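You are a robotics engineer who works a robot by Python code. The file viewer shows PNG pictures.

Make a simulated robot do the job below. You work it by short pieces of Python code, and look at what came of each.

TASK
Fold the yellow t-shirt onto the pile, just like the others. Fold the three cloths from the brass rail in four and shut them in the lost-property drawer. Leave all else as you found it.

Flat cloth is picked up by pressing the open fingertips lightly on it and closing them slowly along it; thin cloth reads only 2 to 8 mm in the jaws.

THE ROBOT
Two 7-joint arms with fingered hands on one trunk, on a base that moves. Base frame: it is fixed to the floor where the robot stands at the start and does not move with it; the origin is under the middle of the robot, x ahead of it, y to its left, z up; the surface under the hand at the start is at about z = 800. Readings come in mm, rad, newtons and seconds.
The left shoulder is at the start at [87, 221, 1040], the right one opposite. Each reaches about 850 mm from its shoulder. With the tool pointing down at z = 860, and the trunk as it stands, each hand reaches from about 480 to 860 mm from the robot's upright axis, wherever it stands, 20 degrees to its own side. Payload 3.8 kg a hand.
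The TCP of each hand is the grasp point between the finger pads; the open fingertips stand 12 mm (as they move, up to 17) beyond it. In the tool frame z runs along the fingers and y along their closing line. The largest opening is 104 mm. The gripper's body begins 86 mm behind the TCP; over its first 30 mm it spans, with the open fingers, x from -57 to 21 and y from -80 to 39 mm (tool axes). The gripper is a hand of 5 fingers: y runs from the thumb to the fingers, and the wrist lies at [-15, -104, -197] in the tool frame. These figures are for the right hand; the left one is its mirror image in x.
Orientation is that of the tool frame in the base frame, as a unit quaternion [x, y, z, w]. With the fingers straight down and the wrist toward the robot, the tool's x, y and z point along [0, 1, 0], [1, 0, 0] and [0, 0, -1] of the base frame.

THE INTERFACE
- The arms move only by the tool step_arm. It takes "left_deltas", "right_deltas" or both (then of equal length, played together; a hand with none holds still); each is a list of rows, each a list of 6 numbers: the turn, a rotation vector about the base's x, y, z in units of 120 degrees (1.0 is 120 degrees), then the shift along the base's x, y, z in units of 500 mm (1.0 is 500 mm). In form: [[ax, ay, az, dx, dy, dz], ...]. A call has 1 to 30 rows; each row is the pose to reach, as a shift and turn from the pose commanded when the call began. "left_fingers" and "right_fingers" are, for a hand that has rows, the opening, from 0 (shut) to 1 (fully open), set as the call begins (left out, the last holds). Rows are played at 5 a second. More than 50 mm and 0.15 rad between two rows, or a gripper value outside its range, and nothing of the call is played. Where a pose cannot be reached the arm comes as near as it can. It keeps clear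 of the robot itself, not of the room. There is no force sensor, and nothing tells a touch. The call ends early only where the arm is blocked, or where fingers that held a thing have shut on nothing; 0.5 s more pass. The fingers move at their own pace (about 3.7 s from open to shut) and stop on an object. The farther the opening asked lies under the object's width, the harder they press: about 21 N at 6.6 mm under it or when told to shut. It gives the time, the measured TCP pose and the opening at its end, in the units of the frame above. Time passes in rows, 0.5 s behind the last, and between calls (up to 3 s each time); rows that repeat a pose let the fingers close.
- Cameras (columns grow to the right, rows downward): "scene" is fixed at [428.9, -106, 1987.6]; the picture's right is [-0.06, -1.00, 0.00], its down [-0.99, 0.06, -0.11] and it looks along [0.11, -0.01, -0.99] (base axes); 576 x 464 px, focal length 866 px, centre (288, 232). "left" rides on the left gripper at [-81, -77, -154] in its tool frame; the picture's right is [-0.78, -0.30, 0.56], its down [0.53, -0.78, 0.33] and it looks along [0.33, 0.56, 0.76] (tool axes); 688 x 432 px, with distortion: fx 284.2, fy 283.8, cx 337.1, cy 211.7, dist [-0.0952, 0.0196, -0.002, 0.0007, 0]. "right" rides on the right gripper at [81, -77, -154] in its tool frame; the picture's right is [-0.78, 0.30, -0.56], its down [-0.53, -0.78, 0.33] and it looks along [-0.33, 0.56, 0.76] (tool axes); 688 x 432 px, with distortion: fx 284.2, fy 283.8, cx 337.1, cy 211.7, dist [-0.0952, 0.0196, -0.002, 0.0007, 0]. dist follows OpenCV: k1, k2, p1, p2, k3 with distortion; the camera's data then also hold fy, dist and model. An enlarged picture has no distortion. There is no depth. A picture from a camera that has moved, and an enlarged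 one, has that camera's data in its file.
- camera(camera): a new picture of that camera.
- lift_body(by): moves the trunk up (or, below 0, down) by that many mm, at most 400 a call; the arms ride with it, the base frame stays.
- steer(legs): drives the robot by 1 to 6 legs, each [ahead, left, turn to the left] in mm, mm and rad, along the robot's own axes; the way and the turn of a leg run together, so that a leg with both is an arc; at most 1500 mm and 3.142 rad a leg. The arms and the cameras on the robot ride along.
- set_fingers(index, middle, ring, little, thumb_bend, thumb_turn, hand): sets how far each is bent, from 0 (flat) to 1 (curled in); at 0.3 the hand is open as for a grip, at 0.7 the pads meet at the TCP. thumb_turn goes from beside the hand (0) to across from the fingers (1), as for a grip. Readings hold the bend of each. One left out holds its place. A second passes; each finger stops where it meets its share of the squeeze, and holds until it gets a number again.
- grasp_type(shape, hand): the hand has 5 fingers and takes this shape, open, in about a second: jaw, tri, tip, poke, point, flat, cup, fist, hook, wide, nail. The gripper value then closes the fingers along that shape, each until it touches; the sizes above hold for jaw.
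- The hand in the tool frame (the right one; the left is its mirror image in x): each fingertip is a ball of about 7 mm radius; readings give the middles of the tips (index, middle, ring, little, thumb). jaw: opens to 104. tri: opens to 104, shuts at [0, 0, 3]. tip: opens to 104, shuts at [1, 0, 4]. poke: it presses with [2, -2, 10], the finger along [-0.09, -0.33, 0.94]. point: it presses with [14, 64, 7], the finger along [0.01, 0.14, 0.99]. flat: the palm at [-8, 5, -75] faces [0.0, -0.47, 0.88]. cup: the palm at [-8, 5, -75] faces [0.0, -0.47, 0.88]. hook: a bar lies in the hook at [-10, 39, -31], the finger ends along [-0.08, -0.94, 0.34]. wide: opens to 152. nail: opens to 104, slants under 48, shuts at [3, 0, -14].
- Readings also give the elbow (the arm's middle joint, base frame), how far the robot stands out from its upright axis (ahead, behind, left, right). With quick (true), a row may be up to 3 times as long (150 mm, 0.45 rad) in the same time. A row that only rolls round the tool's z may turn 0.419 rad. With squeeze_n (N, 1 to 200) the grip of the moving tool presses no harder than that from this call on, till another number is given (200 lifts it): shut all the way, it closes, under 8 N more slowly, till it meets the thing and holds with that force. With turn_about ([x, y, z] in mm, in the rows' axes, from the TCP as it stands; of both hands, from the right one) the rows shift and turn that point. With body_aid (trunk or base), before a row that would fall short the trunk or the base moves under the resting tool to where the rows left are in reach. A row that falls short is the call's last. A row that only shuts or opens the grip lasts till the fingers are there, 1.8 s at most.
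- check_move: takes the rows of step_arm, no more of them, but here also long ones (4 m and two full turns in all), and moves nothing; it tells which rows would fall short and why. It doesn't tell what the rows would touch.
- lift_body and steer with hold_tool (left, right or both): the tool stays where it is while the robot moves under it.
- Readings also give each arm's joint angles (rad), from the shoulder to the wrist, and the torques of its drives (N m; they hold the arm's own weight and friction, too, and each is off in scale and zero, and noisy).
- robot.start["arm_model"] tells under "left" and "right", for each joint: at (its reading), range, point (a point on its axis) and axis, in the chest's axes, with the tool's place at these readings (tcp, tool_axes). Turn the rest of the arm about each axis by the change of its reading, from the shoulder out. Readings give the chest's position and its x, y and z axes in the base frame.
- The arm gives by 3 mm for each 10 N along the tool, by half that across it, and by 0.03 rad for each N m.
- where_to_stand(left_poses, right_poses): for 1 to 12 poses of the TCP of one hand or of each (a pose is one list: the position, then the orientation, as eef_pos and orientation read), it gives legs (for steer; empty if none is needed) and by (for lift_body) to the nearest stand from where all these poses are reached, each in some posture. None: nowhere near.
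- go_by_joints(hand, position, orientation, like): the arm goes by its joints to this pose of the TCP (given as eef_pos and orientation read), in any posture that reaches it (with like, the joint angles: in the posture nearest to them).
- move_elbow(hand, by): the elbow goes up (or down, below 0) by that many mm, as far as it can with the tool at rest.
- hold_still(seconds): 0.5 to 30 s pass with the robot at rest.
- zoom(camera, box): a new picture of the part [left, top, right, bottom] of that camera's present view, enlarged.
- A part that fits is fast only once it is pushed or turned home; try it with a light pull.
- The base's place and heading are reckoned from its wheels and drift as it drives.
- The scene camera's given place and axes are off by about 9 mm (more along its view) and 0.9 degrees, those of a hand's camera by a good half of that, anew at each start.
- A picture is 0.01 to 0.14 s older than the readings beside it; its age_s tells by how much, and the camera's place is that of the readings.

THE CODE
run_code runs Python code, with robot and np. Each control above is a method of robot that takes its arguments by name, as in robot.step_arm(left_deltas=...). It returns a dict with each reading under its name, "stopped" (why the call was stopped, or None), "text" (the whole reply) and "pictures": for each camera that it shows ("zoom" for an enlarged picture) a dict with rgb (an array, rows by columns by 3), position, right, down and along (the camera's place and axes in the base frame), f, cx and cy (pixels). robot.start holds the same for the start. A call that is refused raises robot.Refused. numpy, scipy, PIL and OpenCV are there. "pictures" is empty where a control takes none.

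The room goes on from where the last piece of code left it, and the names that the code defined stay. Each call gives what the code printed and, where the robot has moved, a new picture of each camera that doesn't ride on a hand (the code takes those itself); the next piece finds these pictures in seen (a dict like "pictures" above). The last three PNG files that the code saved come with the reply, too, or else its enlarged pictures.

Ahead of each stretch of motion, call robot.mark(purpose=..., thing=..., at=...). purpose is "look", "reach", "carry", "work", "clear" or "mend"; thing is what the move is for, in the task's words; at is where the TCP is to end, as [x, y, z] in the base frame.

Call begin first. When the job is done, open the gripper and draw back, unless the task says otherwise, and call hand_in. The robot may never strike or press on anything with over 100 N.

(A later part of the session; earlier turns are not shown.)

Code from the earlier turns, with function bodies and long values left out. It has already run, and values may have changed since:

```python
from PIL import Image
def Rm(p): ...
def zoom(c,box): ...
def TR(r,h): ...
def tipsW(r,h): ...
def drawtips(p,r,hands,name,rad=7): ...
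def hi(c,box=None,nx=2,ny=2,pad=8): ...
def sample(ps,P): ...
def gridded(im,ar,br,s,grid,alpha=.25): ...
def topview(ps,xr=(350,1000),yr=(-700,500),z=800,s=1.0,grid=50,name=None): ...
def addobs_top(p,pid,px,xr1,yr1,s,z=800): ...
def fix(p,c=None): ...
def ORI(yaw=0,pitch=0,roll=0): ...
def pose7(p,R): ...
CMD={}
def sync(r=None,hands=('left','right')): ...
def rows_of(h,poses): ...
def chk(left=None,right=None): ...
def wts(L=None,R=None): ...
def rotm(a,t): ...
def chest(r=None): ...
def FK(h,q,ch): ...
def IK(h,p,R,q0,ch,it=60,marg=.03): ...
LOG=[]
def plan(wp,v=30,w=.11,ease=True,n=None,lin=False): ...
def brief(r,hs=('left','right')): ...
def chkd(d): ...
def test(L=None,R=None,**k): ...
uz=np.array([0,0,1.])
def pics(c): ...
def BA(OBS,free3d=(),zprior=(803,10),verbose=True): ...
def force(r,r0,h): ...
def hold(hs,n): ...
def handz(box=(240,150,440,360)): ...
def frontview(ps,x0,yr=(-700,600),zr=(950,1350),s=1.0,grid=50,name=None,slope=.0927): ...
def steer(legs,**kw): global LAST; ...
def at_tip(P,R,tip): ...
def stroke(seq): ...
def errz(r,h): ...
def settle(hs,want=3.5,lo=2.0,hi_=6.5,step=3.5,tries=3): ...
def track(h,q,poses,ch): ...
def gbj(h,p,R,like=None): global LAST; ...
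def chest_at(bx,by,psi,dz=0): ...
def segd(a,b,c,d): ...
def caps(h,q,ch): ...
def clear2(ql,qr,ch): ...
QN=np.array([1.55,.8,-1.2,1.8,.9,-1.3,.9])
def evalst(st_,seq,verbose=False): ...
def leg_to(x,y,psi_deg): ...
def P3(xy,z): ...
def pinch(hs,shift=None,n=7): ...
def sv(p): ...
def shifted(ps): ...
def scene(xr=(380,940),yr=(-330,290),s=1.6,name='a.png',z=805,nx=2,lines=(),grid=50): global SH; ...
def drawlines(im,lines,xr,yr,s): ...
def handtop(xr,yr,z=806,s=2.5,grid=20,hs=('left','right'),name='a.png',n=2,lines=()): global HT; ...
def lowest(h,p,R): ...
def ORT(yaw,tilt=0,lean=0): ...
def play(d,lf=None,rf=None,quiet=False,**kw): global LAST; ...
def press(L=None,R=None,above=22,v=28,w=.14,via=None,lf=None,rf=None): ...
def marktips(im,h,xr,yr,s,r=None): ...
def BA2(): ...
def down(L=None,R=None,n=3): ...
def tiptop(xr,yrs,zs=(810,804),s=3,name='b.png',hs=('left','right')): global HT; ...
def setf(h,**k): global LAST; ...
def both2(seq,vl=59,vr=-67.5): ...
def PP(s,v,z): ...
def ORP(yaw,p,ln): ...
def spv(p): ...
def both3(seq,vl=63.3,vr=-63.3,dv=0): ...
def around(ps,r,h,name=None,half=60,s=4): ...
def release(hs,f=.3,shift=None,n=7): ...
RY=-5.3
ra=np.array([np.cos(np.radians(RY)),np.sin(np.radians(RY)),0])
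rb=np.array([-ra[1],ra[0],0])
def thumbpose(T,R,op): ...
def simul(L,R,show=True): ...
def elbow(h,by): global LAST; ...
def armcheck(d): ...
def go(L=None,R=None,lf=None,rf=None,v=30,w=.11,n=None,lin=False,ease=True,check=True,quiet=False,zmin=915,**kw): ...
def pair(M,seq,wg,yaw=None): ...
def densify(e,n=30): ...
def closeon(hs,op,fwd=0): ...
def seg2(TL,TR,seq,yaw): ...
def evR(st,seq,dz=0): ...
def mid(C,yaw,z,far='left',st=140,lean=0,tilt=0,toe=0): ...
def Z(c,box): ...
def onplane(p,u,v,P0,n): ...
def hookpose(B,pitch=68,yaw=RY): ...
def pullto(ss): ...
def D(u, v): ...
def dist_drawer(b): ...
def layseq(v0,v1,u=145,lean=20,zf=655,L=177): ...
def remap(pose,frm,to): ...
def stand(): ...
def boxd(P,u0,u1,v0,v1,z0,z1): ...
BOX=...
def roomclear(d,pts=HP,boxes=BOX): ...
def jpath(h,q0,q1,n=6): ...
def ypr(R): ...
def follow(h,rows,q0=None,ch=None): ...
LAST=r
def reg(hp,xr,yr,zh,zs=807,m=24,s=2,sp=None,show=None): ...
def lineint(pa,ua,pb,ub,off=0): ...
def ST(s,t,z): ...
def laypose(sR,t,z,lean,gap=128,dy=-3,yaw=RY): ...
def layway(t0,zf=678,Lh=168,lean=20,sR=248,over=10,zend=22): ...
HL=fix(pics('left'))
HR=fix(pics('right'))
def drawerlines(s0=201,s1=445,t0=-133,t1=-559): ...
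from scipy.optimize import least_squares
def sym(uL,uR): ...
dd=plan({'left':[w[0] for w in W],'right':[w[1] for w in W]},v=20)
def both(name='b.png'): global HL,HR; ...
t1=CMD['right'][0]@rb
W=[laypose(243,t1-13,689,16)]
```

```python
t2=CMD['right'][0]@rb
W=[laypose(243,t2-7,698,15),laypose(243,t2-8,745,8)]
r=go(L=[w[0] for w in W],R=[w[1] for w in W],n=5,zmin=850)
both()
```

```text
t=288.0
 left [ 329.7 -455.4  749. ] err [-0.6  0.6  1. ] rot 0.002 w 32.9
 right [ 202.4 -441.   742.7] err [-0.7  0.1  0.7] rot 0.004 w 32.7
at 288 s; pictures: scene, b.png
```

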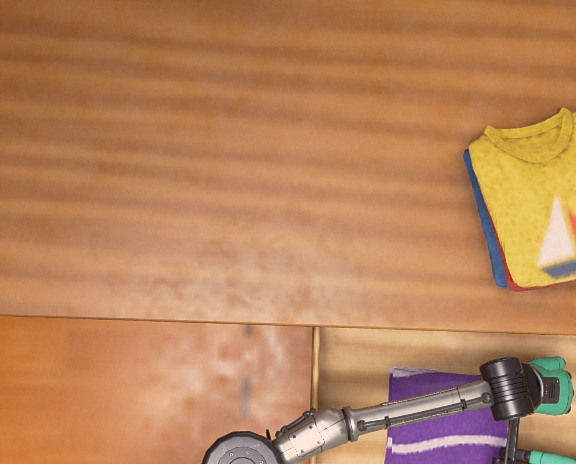

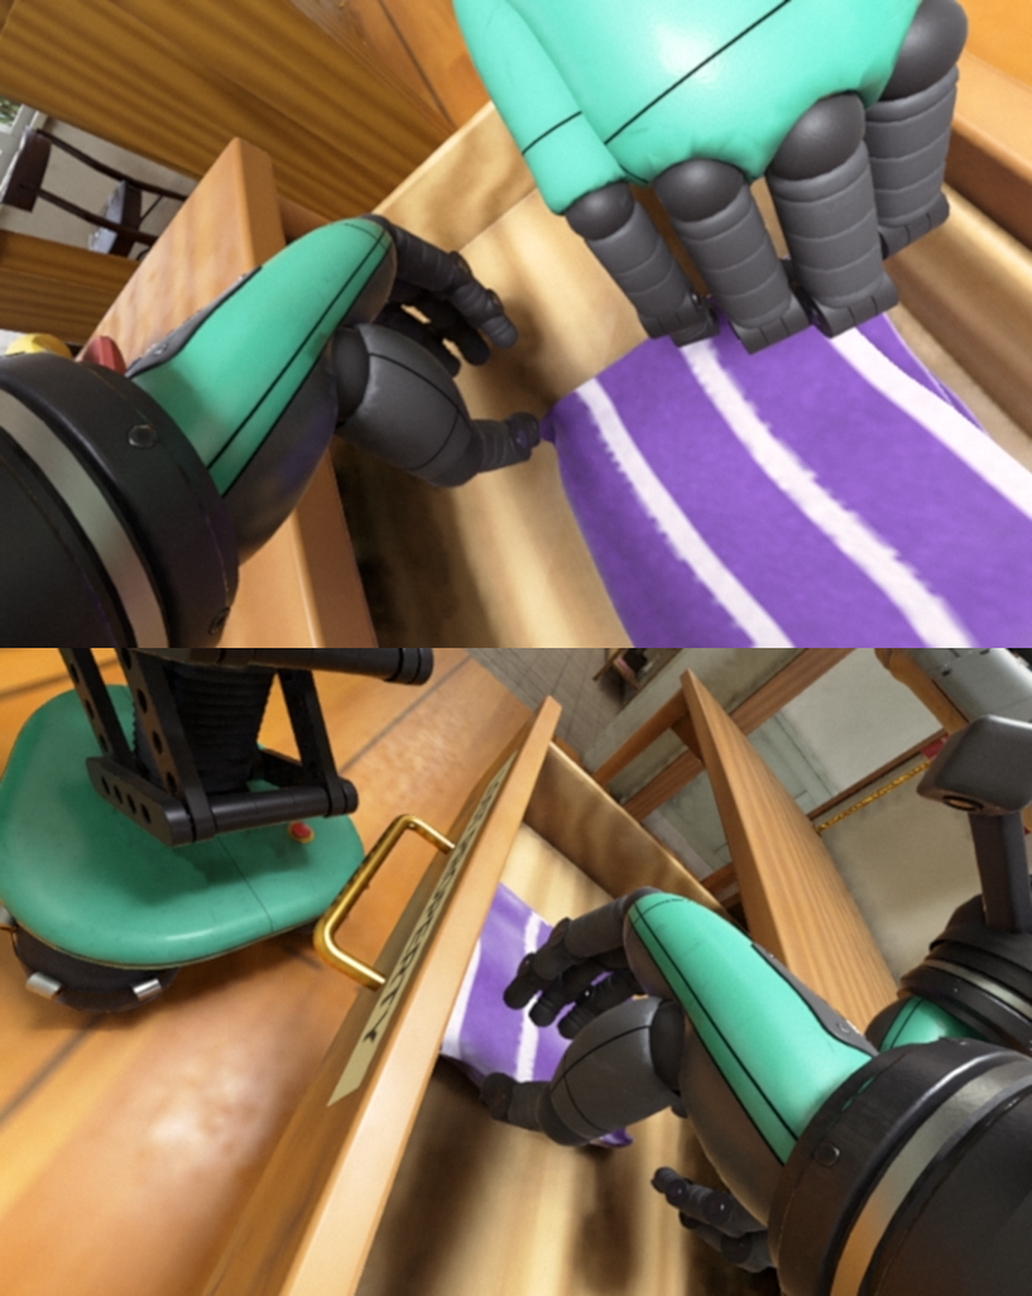

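```python
def railpt(y,z=1243): return np.array([958+.093*y,y,z])
def rp(y,back,up,pitch): return (railpt(y)-ra*back+uz*up,ORI(RY,pitch))
for st in [(200,70,-5.3),(210,60,-8)]:
  for pitch in (10,25,40):
    for dz in (0,100):
        ch=chest_at(*st,dz);o=[]
        for h,y in (('left',58),('right',-181)):
            q=QN
            for a in [rp(y,200,0,45),rp(y,30,60,pitch),rp(y,0,0,pitch),rp(y,20,50,pitch),rp(y,180,110,45)]:
                q,e,an=IK(h,*a,q,ch);o.append(round(e+an*200))
        print(st,pitch,dz,o)
print(wts(L=[rp(58,0,0,20),rp(58,20,60,20)],R=[rp(-181,0,0,20),rp(-181,20,60,20)]))
def footprint_clear(legs,st=None):
    x,y,h=st or stand();h=np.radians(h);m=1e9
    pts=np.array([[a,b] for a in np.linspace(-185,185,9) for b in (-125,125)]+[[a,b] for a in(-185,185) for b in np.linspace(-125,125,7)])
    for a,l,th in legs:
        for i in range(30):
            h+=th/60;x+=(np.cos(h)*a-np.sin(h)*l)/30;y+=(np.sin(h)*a+np.cos(h)*l)/30;h+=th/60
            W=np.array([x,y])+pts@np.array([[np.cos(h),np.sin(h)],[-np.sin(h),np.cos(h)]]);P=np.c_[W,np.full(len(W),700)]
            m=min(m,boxd(P,255,290,-242,242,0,1000).min(),boxd(P,-50,260,-225,225,0,1000).min(),boxd(P,280,328,-65,65,0,1000).min())
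    return round(m),(round(x),round(y),round(np.degrees(h),1))
def legs_to(*sts):
    keep=LAST['robot x, y, heading'];out=[]
    for s_ in sts:
        out.append(leg_to(*s_));LAST['robot x, y, heading']=[s_[0],s_[1],np.radians(s_[2])]
    LAST['robot x, y, heading']=keep;return out
for sts in [[(200,70,-5.3)],[(-60,85,-10),(200,70,-5.3)],[(-30,90,-8),(200,70,-5.3)]]:
    print(sts,footprint_clear(legs_to(*sts)))
```

```text
(200, 70, -5.3) 10 0 [0, 64, 52, 65, 0, 0, 48, 38, 49, 0]
(200, 70, -5.3) 10 100 [0, 10, 3, 10, 0, 0, 0, 0, 0, 0]
(200, 70, -5.3) 25 0 [0, 15, 1, 11, 0, 0, 0, 0, 0, 0]
(200, 70, -5.3) 25 100 [0, 0, 0, 0, 0, 0, 0, 0, 0, 0]
(200, 70, -5.3) 40 0 [0, 0, 0, 0, 0, 0, 0, 0, 0, 0]
(200, 70, -5.3) 40 100 [0, 0, 0, 0, 0, 0, 0, 0, 0, 0]
(210, 60, -8) 10 0 [0, 46, 32, 47, 0, 0, 48, 36, 49, 0]
(210, 60, -8) 10 100 [0, 0, 0, 0, 0, 0, 0, 0, 0, 0]
(210, 60, -8) 25 0 [0, 0, 0, 0, 0, 0, 0, 0, 0, 0]
(210, 60, -8) 25 100 [0, 0, 0, 0, 0, 0, 0, 0, 0, 0]
(210, 60, -8) 40 0 [0, 0, 0, 0, 0, 0, 0, 0, 0, 0]
(210, 60, -8) 40 100 [0, 0, 0, 0, 0, 0, 0, 0, 0, 0]
legs: [[375.0, 375.0, 0.0], [0.0, 0.0, 0.262]]
by: 0.0
[(200, 70, -5.3)] (-20, (200, 70, np.float64(-5.3)))
[(-60, 85, -10), (200, 70, -5.3)] (44, (200, 70, np.float64(-5.3)))
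[(-30, 90, -8), (200, 70, -5.3)] (50, (200, 70, np.float64(-5.3)))
at 288 s; pictures: scene
```

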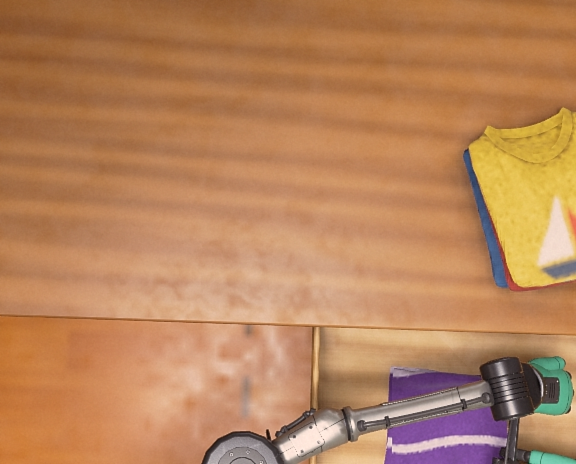

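```python
SR=(205,85,-7)
print(footprint_clear(legs_to((-40,105,-10),SR)))
Lf=remap(rp(58,185,-265,35),SR,stand());Rf=remap(rp(-181,185,-265,35),SR,stand())
print(Lf[0].round(),Rf[0].round())
l0,r0=laypose(243,t2+10,850,0)
Lw=[l0,(np.array([345,-335,935.]),ORI(-68,15)),Lf];Rw=[r0,(np.array([215,-455,935.]),ORI(35,12)),Rf]
test(L=Lw,R=Rw);simul(Lw,Rw)
dd=plan({'left':Lw,'right':Rw});print(roomclear(dd))
for h in dd: E,m,Q=follow(h,dd[h]);print(h,E,Q[-1].round(2))
```

```text
(64, (205, 85, np.float64(-7.0)))
[ 363. -280.  978.] [ 239. -485.  978.]
25 rows: every row is in reach
ik [0. 0.] clear [ 28. 107.] min z elbow/wrist [996. 972. 932. 940.] elbows [ 336.  135. 1054.] [-220. -539.  985.]
{'left': {'front': (146, 0, 0), 'lwall': (217, 12, 4), 'rwall': (74, 0, 6), 'table': (32, 0, 2), 'pile': (83, 0, 8)}, 'right': {'front': (17, 0, 0), 'lwall': (228, 0, 6), 'rwall': (94, 0, 4), 'table': (155, 0, 7), 'pile': (209, 0, 12)}}
left 0.27874241034534997 [ 1.88  0.72 -1.48  2.23  0.41 -1.57  1.5 ]
right 0.05861992886712403 [ 1.32  1.13 -0.89  2.34  0.44 -1.25  1.13]
at 288 s; pictures: scene
```

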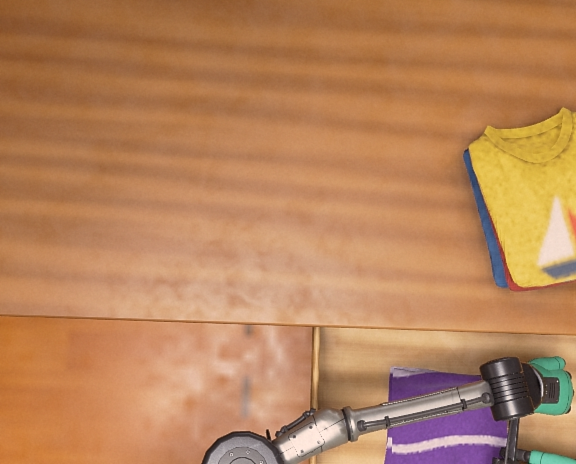

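```python
robot.mark(purpose='reach',thing='teal cloth on the rail',at=[941,-181,1243])
r=go(L=Lw,R=Rw,lf=.42,rf=.42,zmin=900,w=.13)
print(r['left_joint angles'],r['right_joint angles'])
both()
V1={h:fix(hi(h,nx=3,ny=2)) for h in ('left','right')}
```

```text
t=292.9
 left [ 361.7 -278.7  978.9] err [-1.   1.   0.9] rot 0.008 w 43.3
 right [ 238.3 -484.7  978.7] err [-0.7  0.7  0.7] rot 0.001 w 43.0
[1.885, 0.721, -1.482, 2.234, 0.412, -1.574, 1.489] [1.342, 1.138, -0.908, 2.346, 0.449, -1.244, 1.134]
at 293 s; pictures: scene, b.png
```

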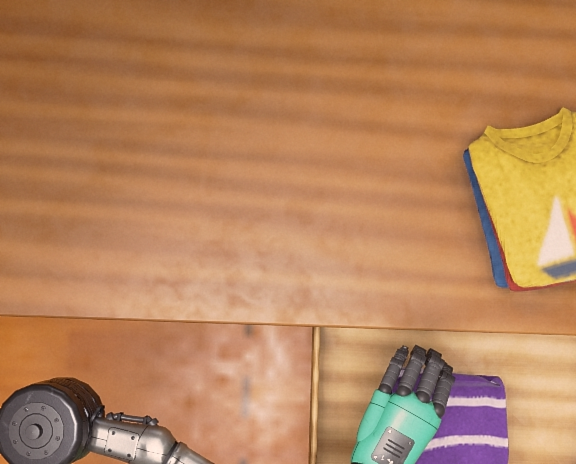

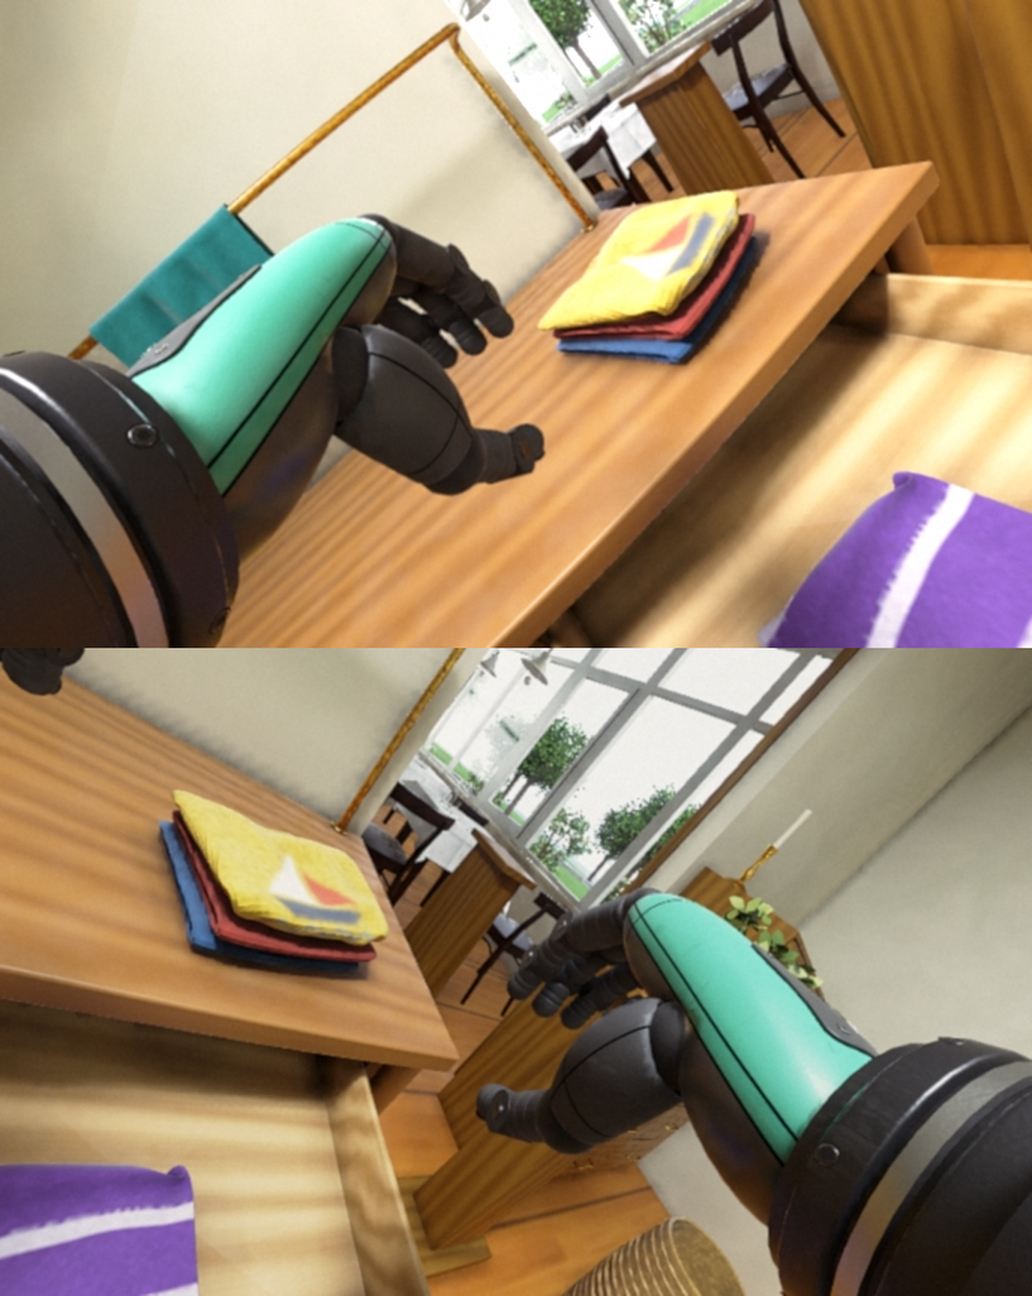

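```python
steer([leg_to(-40,105,-10)])
both()
V2={h:fix(hi(h,nx=3,ny=2)) for h in ('left','right')}
scene(xr=(220,460),yr=(-520,-150),s=3,z=682,grid=20,nx=3)
print(HL['position'],HR['position'])
```

```text
steer None [-39.9, 112.4, -0.167] [532.6, 71.0, 978.7] [500.0, -166.8, 978.4] [620.0, 390.0, 440.0, 550.0]
[ 370.11296212   14.52476826 1055.96349385] [ 357.59665551  -59.02367024 1060.29814646]
at 295 s; pictures: scene, b.png, a.png
```

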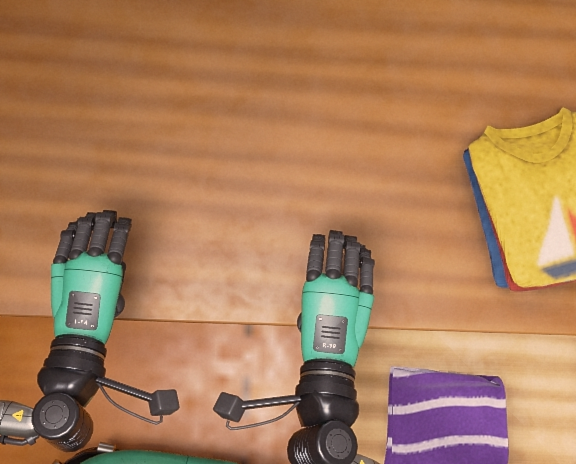

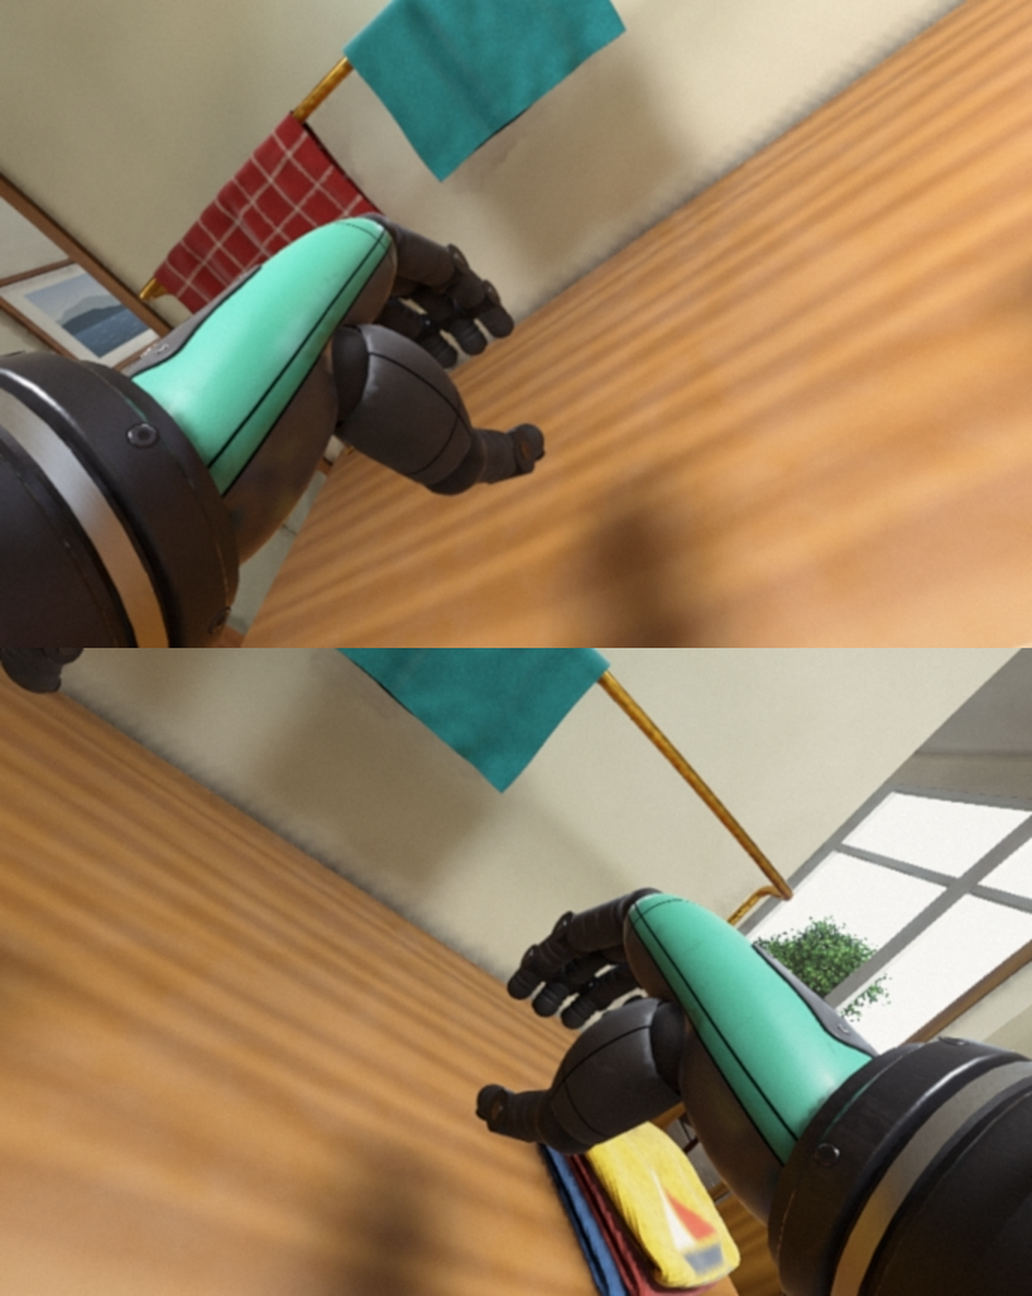

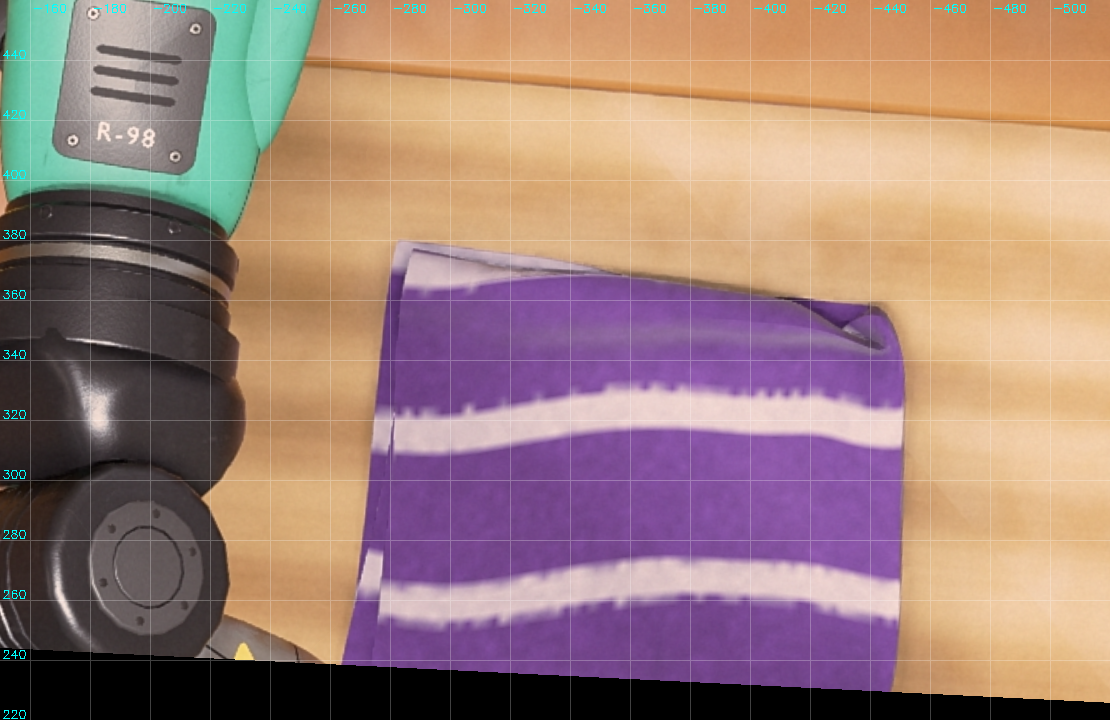

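```python
a=frontview(V2['left'],950,yr=(-230,230),zr=(1020,1280),s=2.6,grid=20)
b=frontview(V2['right'],950,yr=(-230,230),zr=(1020,1280),s=2.6,grid=20)
Image.fromarray(np.vstack([a,b])).save('a.png')
z=Z('left',(270,0,430,130));Image.fromarray(z['rgb']).resize((1376,866),Image.LANCZOS).save('b.png')
```

```text
at 295 s; pictures: a.png, b.png
```

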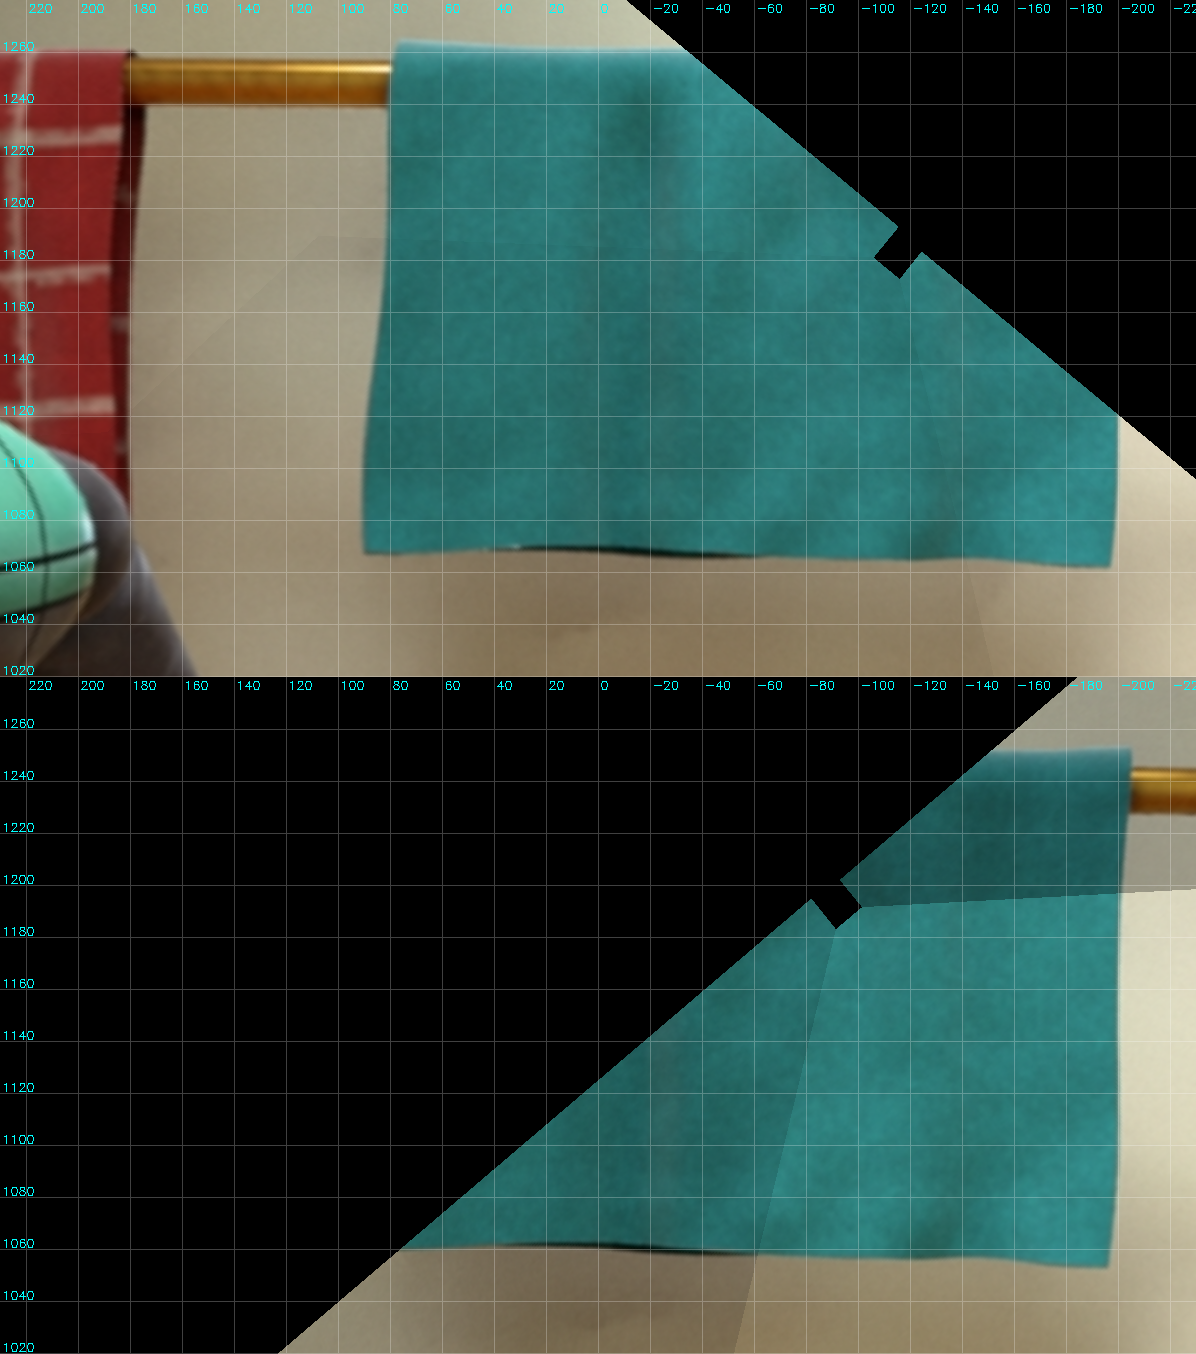

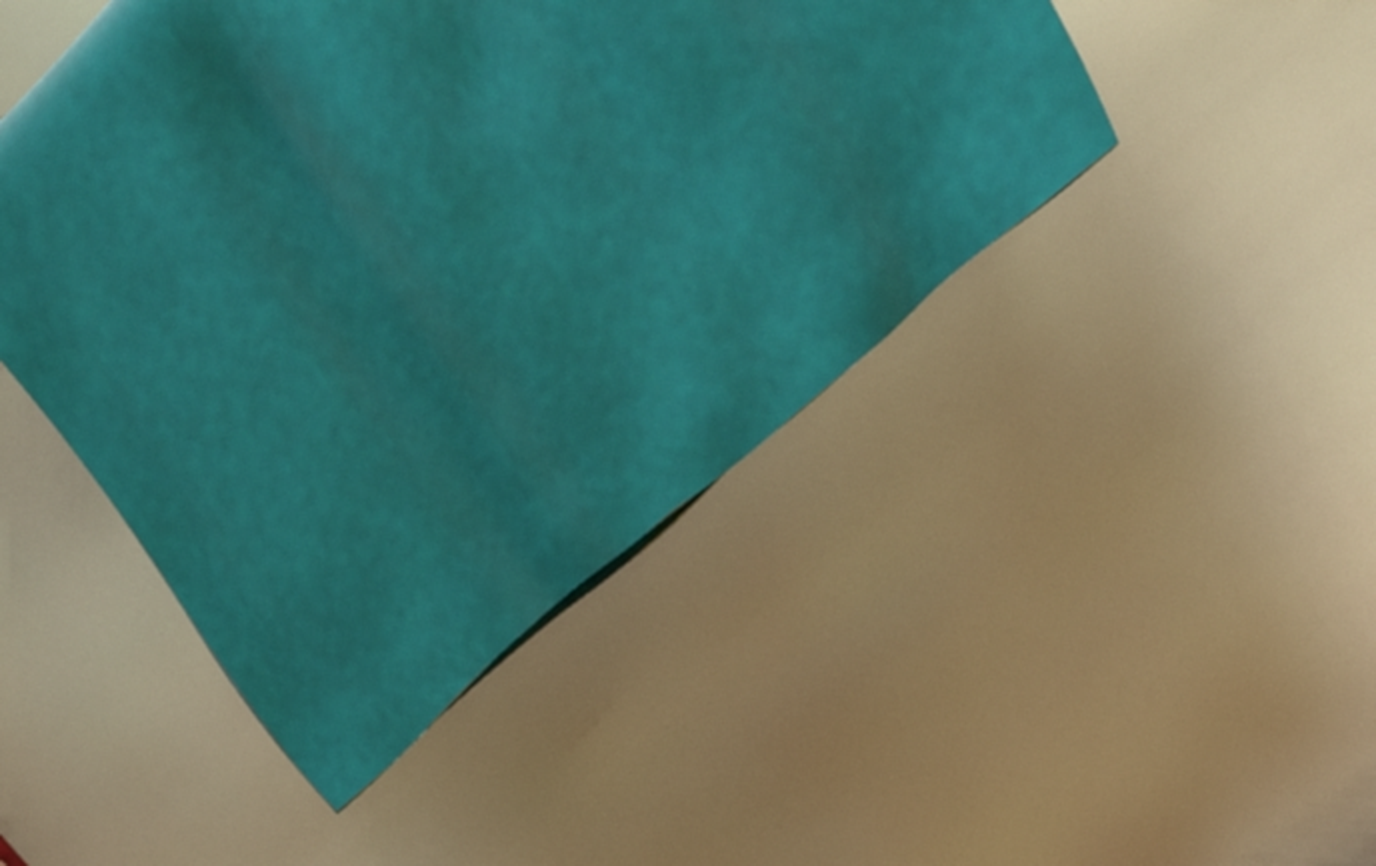

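```python
SR=(228,85,-9)
print(footprint_clear(legs_to(SR)))
ch=chest_at(*SR)
for pitch in (12,18,24):
    o=[]
    for h,y in (('left',56),('right',-178)):
        q=QN
        for a in [rp(y,200,0,45),rp(y,30,60,pitch),rp(y,0,0,pitch),rp(y,15,45,pitch),rp(y,180,110,45)]:
            q,e,an=IK(h,*a,q,ch);o.append(round(e+an*200))
    print(pitch,o)
steer([leg_to(*SR)])
both()
V3={h:fix(hi(h,nx=3,ny=2)) for h in ('left','right')}
for pitch in (12,18,24):
    test(L=[rp(56,130,-40,35),rp(56,75,50,pitch+6),rp(56,14,42,pitch),rp(56,0,0,pitch)],R=[rp(-178,130,-40,35),rp(-178,75,50,pitch+6),rp(-178,14,42,pitch),rp(-178,0,0,pitch)])
```

```text
(71, (228, 85, np.float64(-9.0)))
12 [0, 33, 18, 32, 0, 0, 32, 19, 33, 0]
18 [0, 12, 0, 11, 0, 0, 11, 0, 13, 0]
24 [0, 0, 0, 0, 0, 0, 0, 0, 0, 0]
steer None [223.1, 80.4, -0.159] [798.0, 49.4, 978.5] [768.2, -188.6, 978.3] [620.0, 370.0, 440.0, 550.0]
17 rows: left hand would fall short: row 14, 15, 16, 17 (row 14: the arm is stretched; short by 12.0 mm and 0.017 rad; the last pose is in reach with the trunk moved by 50.0 mm; with body_aid the robot looks for a place from which the rows are in reach)
right hand would fall short: row 14, 15, 16, 17 (row 14: the arm is stretched; short by 14.0 mm and 0.017 rad; the last pose is in reach with the trunk moved by 100.0 mm; with body_aid the robot looks for a place from which the rows are in reach)
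17 rows: left hand would fall short: row 15 (row 15: the arm is stretched; short by 10.0 mm and 0.017 rad; another posture of the arm reaches the last pose; with body_aid the robot looks for a place from which the rows are in reach)
right hand would fall short: row 15, 16 (row 15: the arm is stretched; short by 11.0 mm and 0.017 rad; another posture of the arm reaches the last pose; with body_aid the robot looks for a place from which the rows are in reach)
17 rows: every row is in reach
at 298 s; pictures: scene, b.png
```

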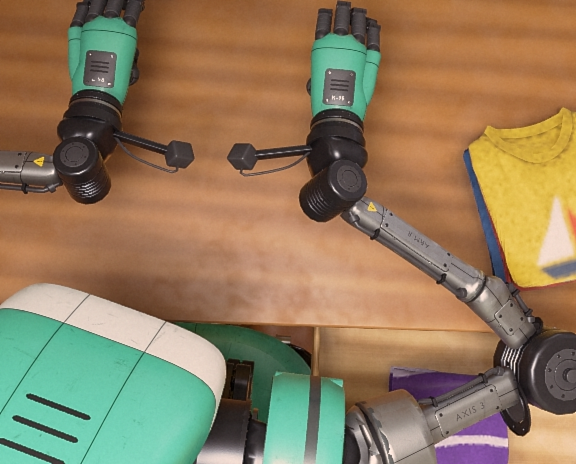

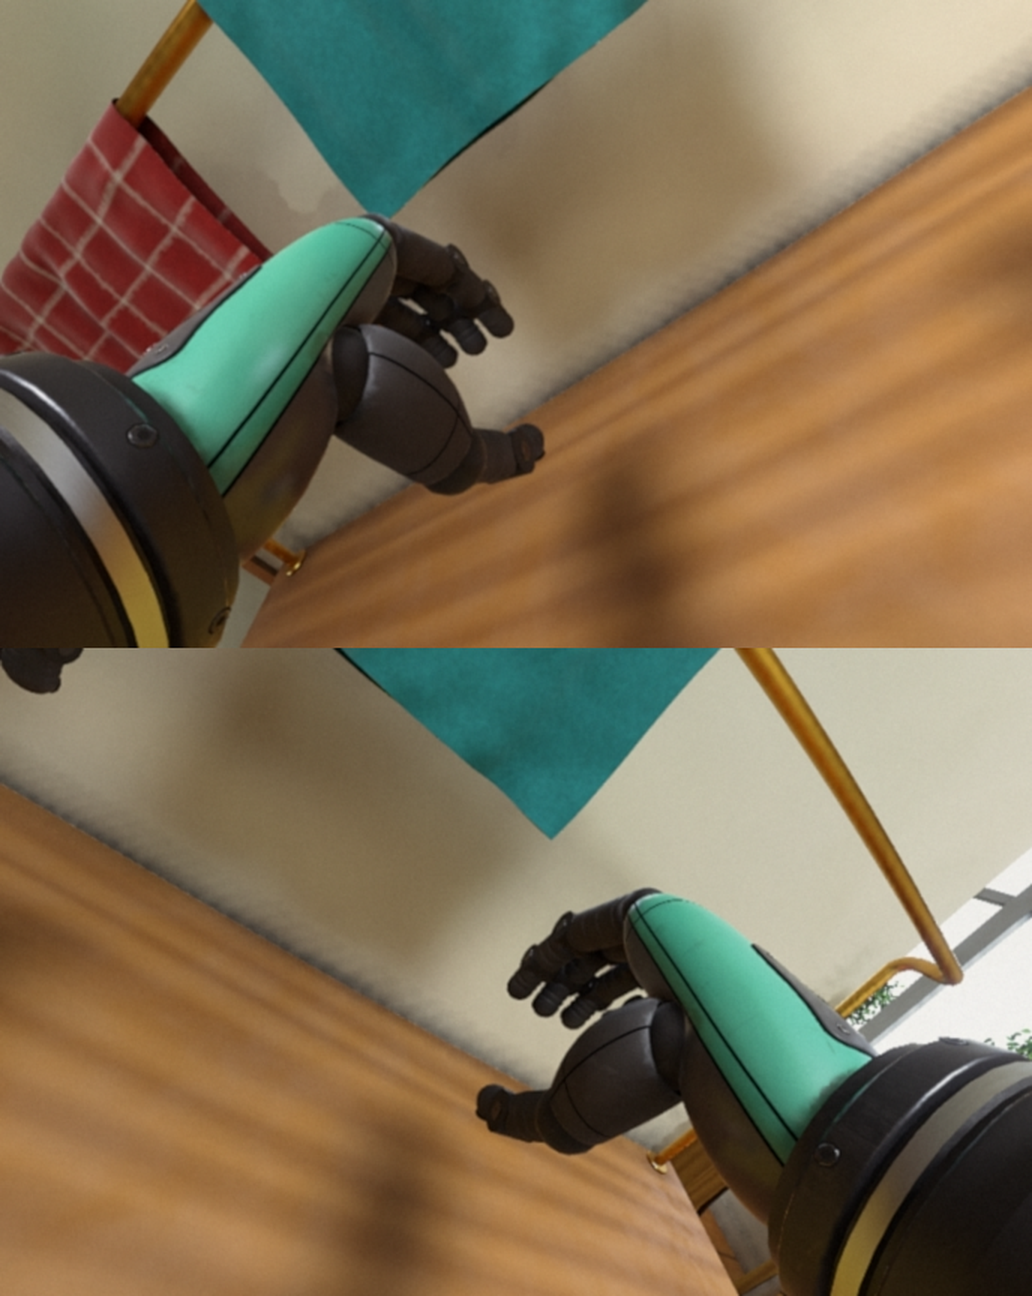

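```python
def lift(by,**k):
    global LAST
    r=robot.lift_body(by=by,**k);LAST=r;LOG.append(r['text']);sync(r)
    print('lift',r['stopped'],r['left_eef_pos'],r['right_eef_pos'],r['chest position'],r['chest axes'][0],r['trunk travel left (down, up)']);return r
lift(140)
for pitch in (8,12,16):
    test(L=[rp(56,95,30,pitch+12),rp(56,14,48,pitch),rp(56,0,0,pitch)],R=[rp(-178,95,30,pitch+12),rp(-178,14,48,pitch),rp(-178,0,0,pitch)])
```

```text
lift None [798.4, 49.8, 1116.8] [768.4, -188.8, 1117.1] [221.8, 81.5, 1201.5] [0.9837, -0.1555, -0.0905] [-273.0, 184.0]
12 rows: left hand would fall short: row 10, 11 (row 10: the arm is stretched; short by 6.0 mm and 0.017 rad; another posture of the arm reaches the last pose; with body_aid the robot looks for a place from which the rows are in reach)
right hand would fall short: row 10, 11, 12 (row 10: the arm is stretched; short by 9.0 mm and 0.017 rad; the last pose is in reach with the trunk moved by 50.0 mm; with body_aid the robot looks for a place from which the rows are in reach)
12 rows: every row is in reach
12 rows: every row is in reach
at 301 s; pictures: scene
```

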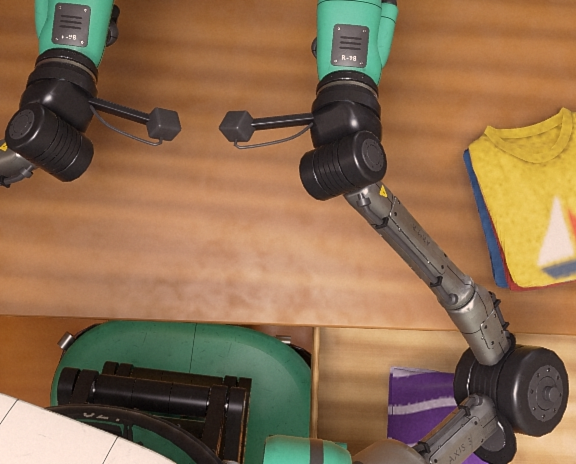

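```python
V4={h:fix(hi(h,nx=3,ny=2)) for h in ('left','right')}
r=go(L=[rp(56,100,25,27),rp(56,30,50,17)],R=[rp(-178,100,25,27),rp(-178,30,50,17)])
print(r['left_joint angles'],r['right_joint angles'])
both()
V5={h:fix(hi(h,nx=3,ny=2)) for h in ('left','right')}
ims=[]
for V in (V4,V5):
    ims.append(np.hstack([frontview(V['left'],958,yr=(0,200),zr=(1190,1300),s=3.2,grid=10),frontview(V['right'],958,yr=(-300,-100),zr=(1190,1300),s=3.2,grid=10)]))
Image.fromarray(np.vstack(ims)).save('a.png')
```

```text
t=303.7
 left [ 932.    59.5 1294.8] err [-1.3  0.7  1.8] rot 0.002 w 43.4
 right [ 911.4 -175.4 1293.9] err [-0.2 -0.2  0.9] rot 0.007 w 43.0
[1.737, 0.08, -0.661, 0.925, 0.417, -1.511, 0.499] [1.731, 0.202, -0.634, 0.895, 0.585, -1.414, 0.288]
at 304 s; pictures: scene, b.png, a.png
```

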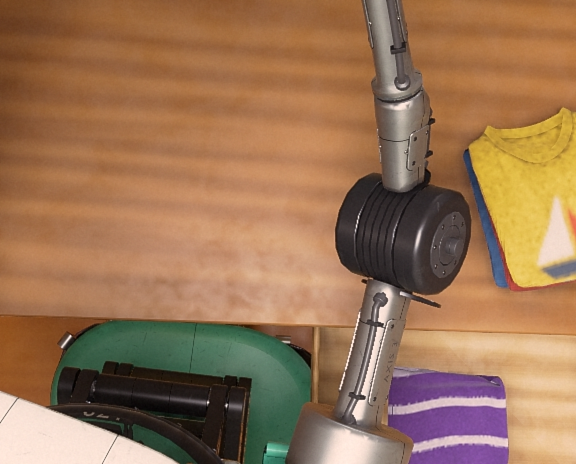

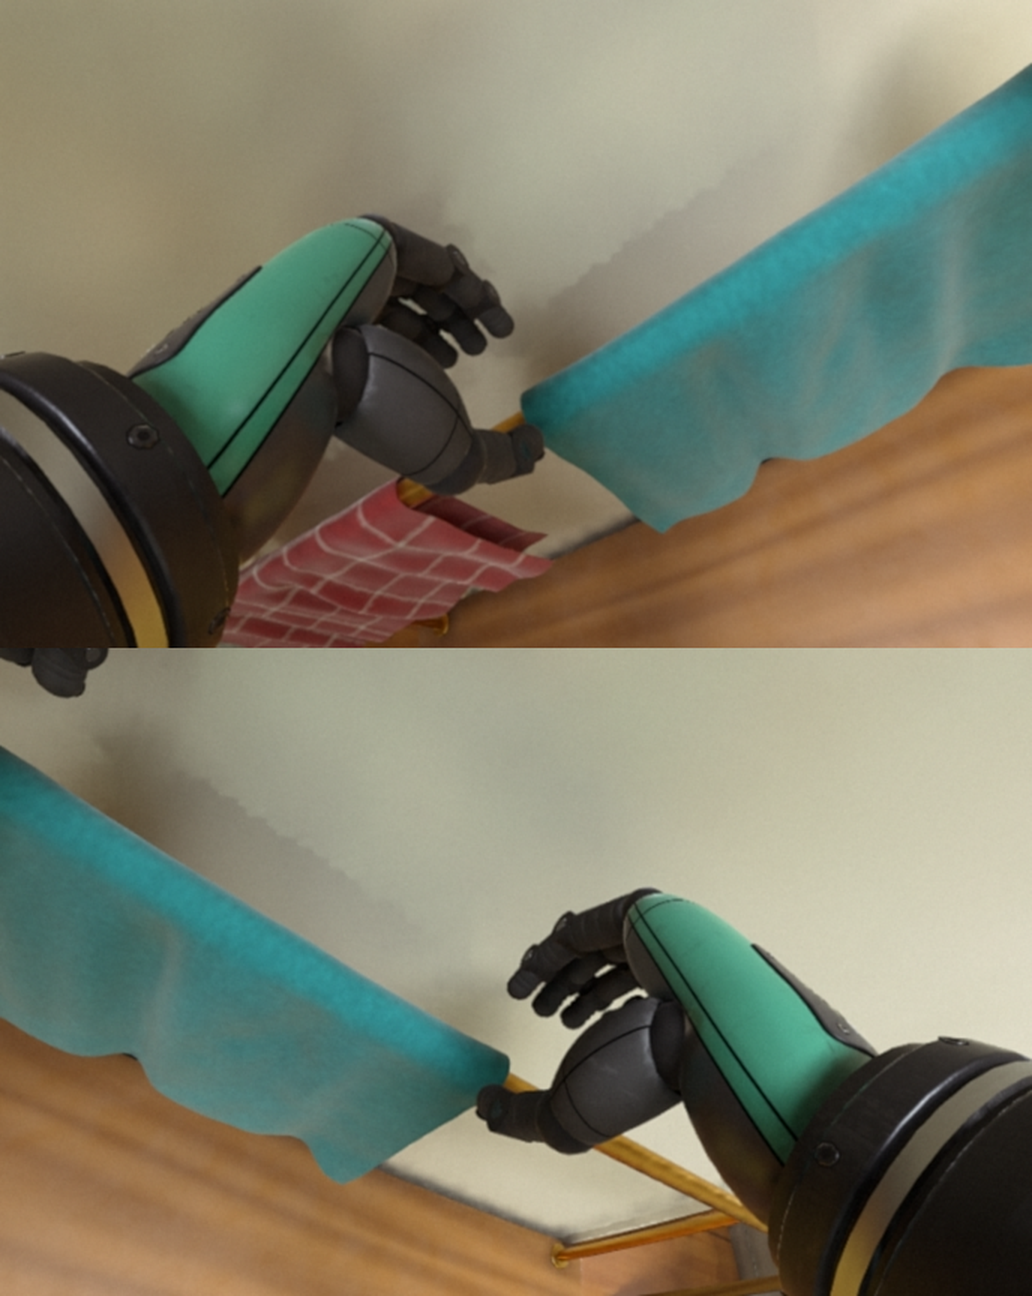

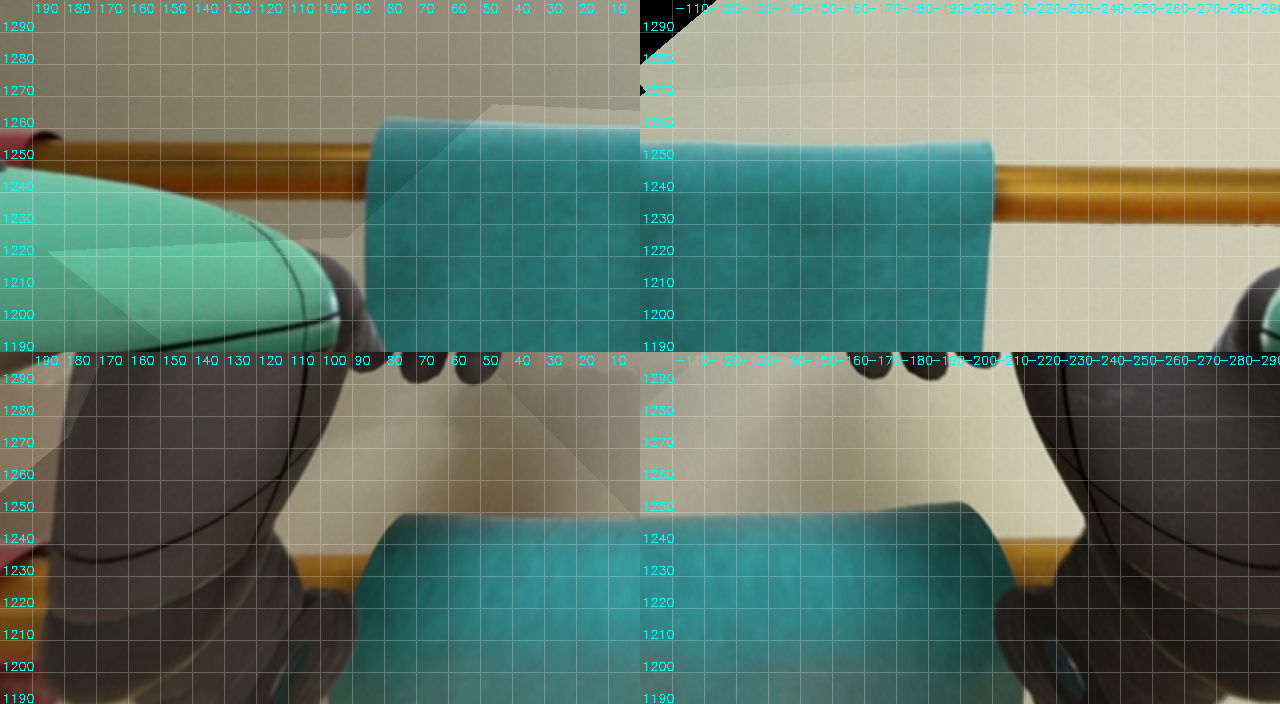

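```python
def railfit(obs,x0=958):
    """obs: (camera position, y, z on the plane, side +1 top/-1 bottom)"""
    def f(x):
        e=[]
        for c,y,z,sg in obs:
            P=np.array([x0+.0927*y,y,z]);c=np.array(c);d2=np.array([(P-c)@ra,(P-c)[2]]);d2/=np.linalg.norm(d2);n=np.array([-d2[1],d2[0]])
            e.append(n@(np.array([P@ra,P[2]])-x[:2])-sg*x[2])
        return e
    s=least_squares(f,[954,1243,9]);return s.x.round(1)
cp=lambda V,h:V[h][0]['position']
fl=railfit([(cp(V4,'left'),100,1255.3,1),(cp(V4,'left'),100,1237.6,-1),(cp(V5,'left'),95,1236.5,1)])
fr=railfit([(cp(V4,'right'),-215,1248.3,1),(cp(V4,'right'),-215,1230.8,-1),(cp(V5,'right'),-220,1242,1)])
print(fl,fr, railpt(0)@ra)
def edge_t(V,h,y,z,s):
    P=np.array([958+.0927*y,y,z]);c=cp(V,h);k=(s-c@ra)/((P-c)@ra);return ((c+(P-c)*k)@rb).round(1),(c+(P-c)*k)[2].round()
print(edge_t(V4,'left',86,1246,fl[0]-14),edge_t(V4,'left',79,1262,fl[0]),edge_t(V4,'right',-210.5,1240,fr[0]-14),edge_t(V4,'right',-209,1255,fr[0]))
print([(round(CMD[h][0]@ra),round(CMD[h][0]@rb)) for h in ('left','right')])
import re
print([l[:300] for l in LOG if 'left the' in l][:2])
```

```text
[ 936.9 1243.6    8.3] [ 945.7 1238.5    8.5] 953.9042608608296
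(np.float64(162.7), np.float64(1241.0)) (np.float64(161.5), np.float64(1258.0)) (np.float64(-116.2), np.float64(1237.0)) (np.float64(-119.0), np.float64(1254.0))
[(924, 145), (924, -90)]
['time_s: 84.1\nleft_eef_pos: [649.6, 233.5, 856.8]\nleft_orientation: [0.591, 0.806, 0.002, 0.002]\nleft_gripper_width: 23.2\nleft_shape: jaw\nleft_bend: [0.61, 0.61, 0.61, 0.61, 0.61, 1.0]\nleft_fingertips: [[-6.3, 19.3, 3.8], [11.6, 19.0, 4.1], [27.3, 18.7, -0.7], [43.6, 19.0, -11.7], [0.7, -18.6, 3.6]]\n']
at 304 s; pictures: none, as the robot has not moved
```

```python
for i,l in enumerate(LOG):
    if 'left the' in l or 'block' in l:
        print(i,[x for x in l.split('\n') if 'left the' in x or 'block' in x or 'eef_pos' in x or 'time_s' in x or 'back' in x])
        print('   prev',[x for x in LOG[i-1].split('\n') if 'eef_pos' in x or 'time_s' in x])
```

```text
37 ['time_s: 84.1', 'left_eef_pos: [649.6, 233.5, 856.8]', 'right_eef_pos: [931.0, 130.2, 848.8]', 'stopped in row 4 (left hand): the held thing left the tool; the commanded pose is now the measured one']
   prev ['time_s: 82.8', 'left_eef_pos: [650.0, 223.4, 819.2]', 'right_eef_pos: [928.0, 130.0, 845.5]']
78 ['time_s: 193.9', 'left_eef_pos: [806.5, -286.6, 1118.7]', 'right_eef_pos: [789.6, -550.3, 1119.7]', 'stopped in row 14 (right hand): the arm was blocked; the commanded pose is now the measured one']
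   prev ['time_s: 190.0', 'left_eef_pos: [660.6, -424.0, 1016.3]', 'right_eef_pos: [661.8, -563.5, 1010.4]']
at 304 s; pictures: none, as the robot has not moved
```

```python
YR=-3.8;Rg=ORI(YR,15);tz=Rg.apply([0,0,1])
AL=ST(938.2,140,1243.6);AR=ST(944.7,-96,1238.5)
def onrail(A,h): return (A-tz*(3.5+h),Rg)
robot.mark(purpose='reach',thing='teal cloth on the rail',at=[float(v) for v in onrail(AR,2)[0].round()])
r=go(L=[onrail(AL,36),onrail(AL,2)],R=[onrail(AR,36),onrail(AR,2)],lf=.52,rf=.52,v=14)
R0=r
handz()
```

```text
t=305.6
 left [ 944.9   53.8 1250.3] err [-0.8  1.   1.4] rot 0.004 w 52.1
 right [ 930.3 -182.4 1245.3] err [-0.1  0.4  1.5] rot 0.008 w 53.2
at 306 s; pictures: scene, 1089_zoom.png, 1090_zoom.png
```

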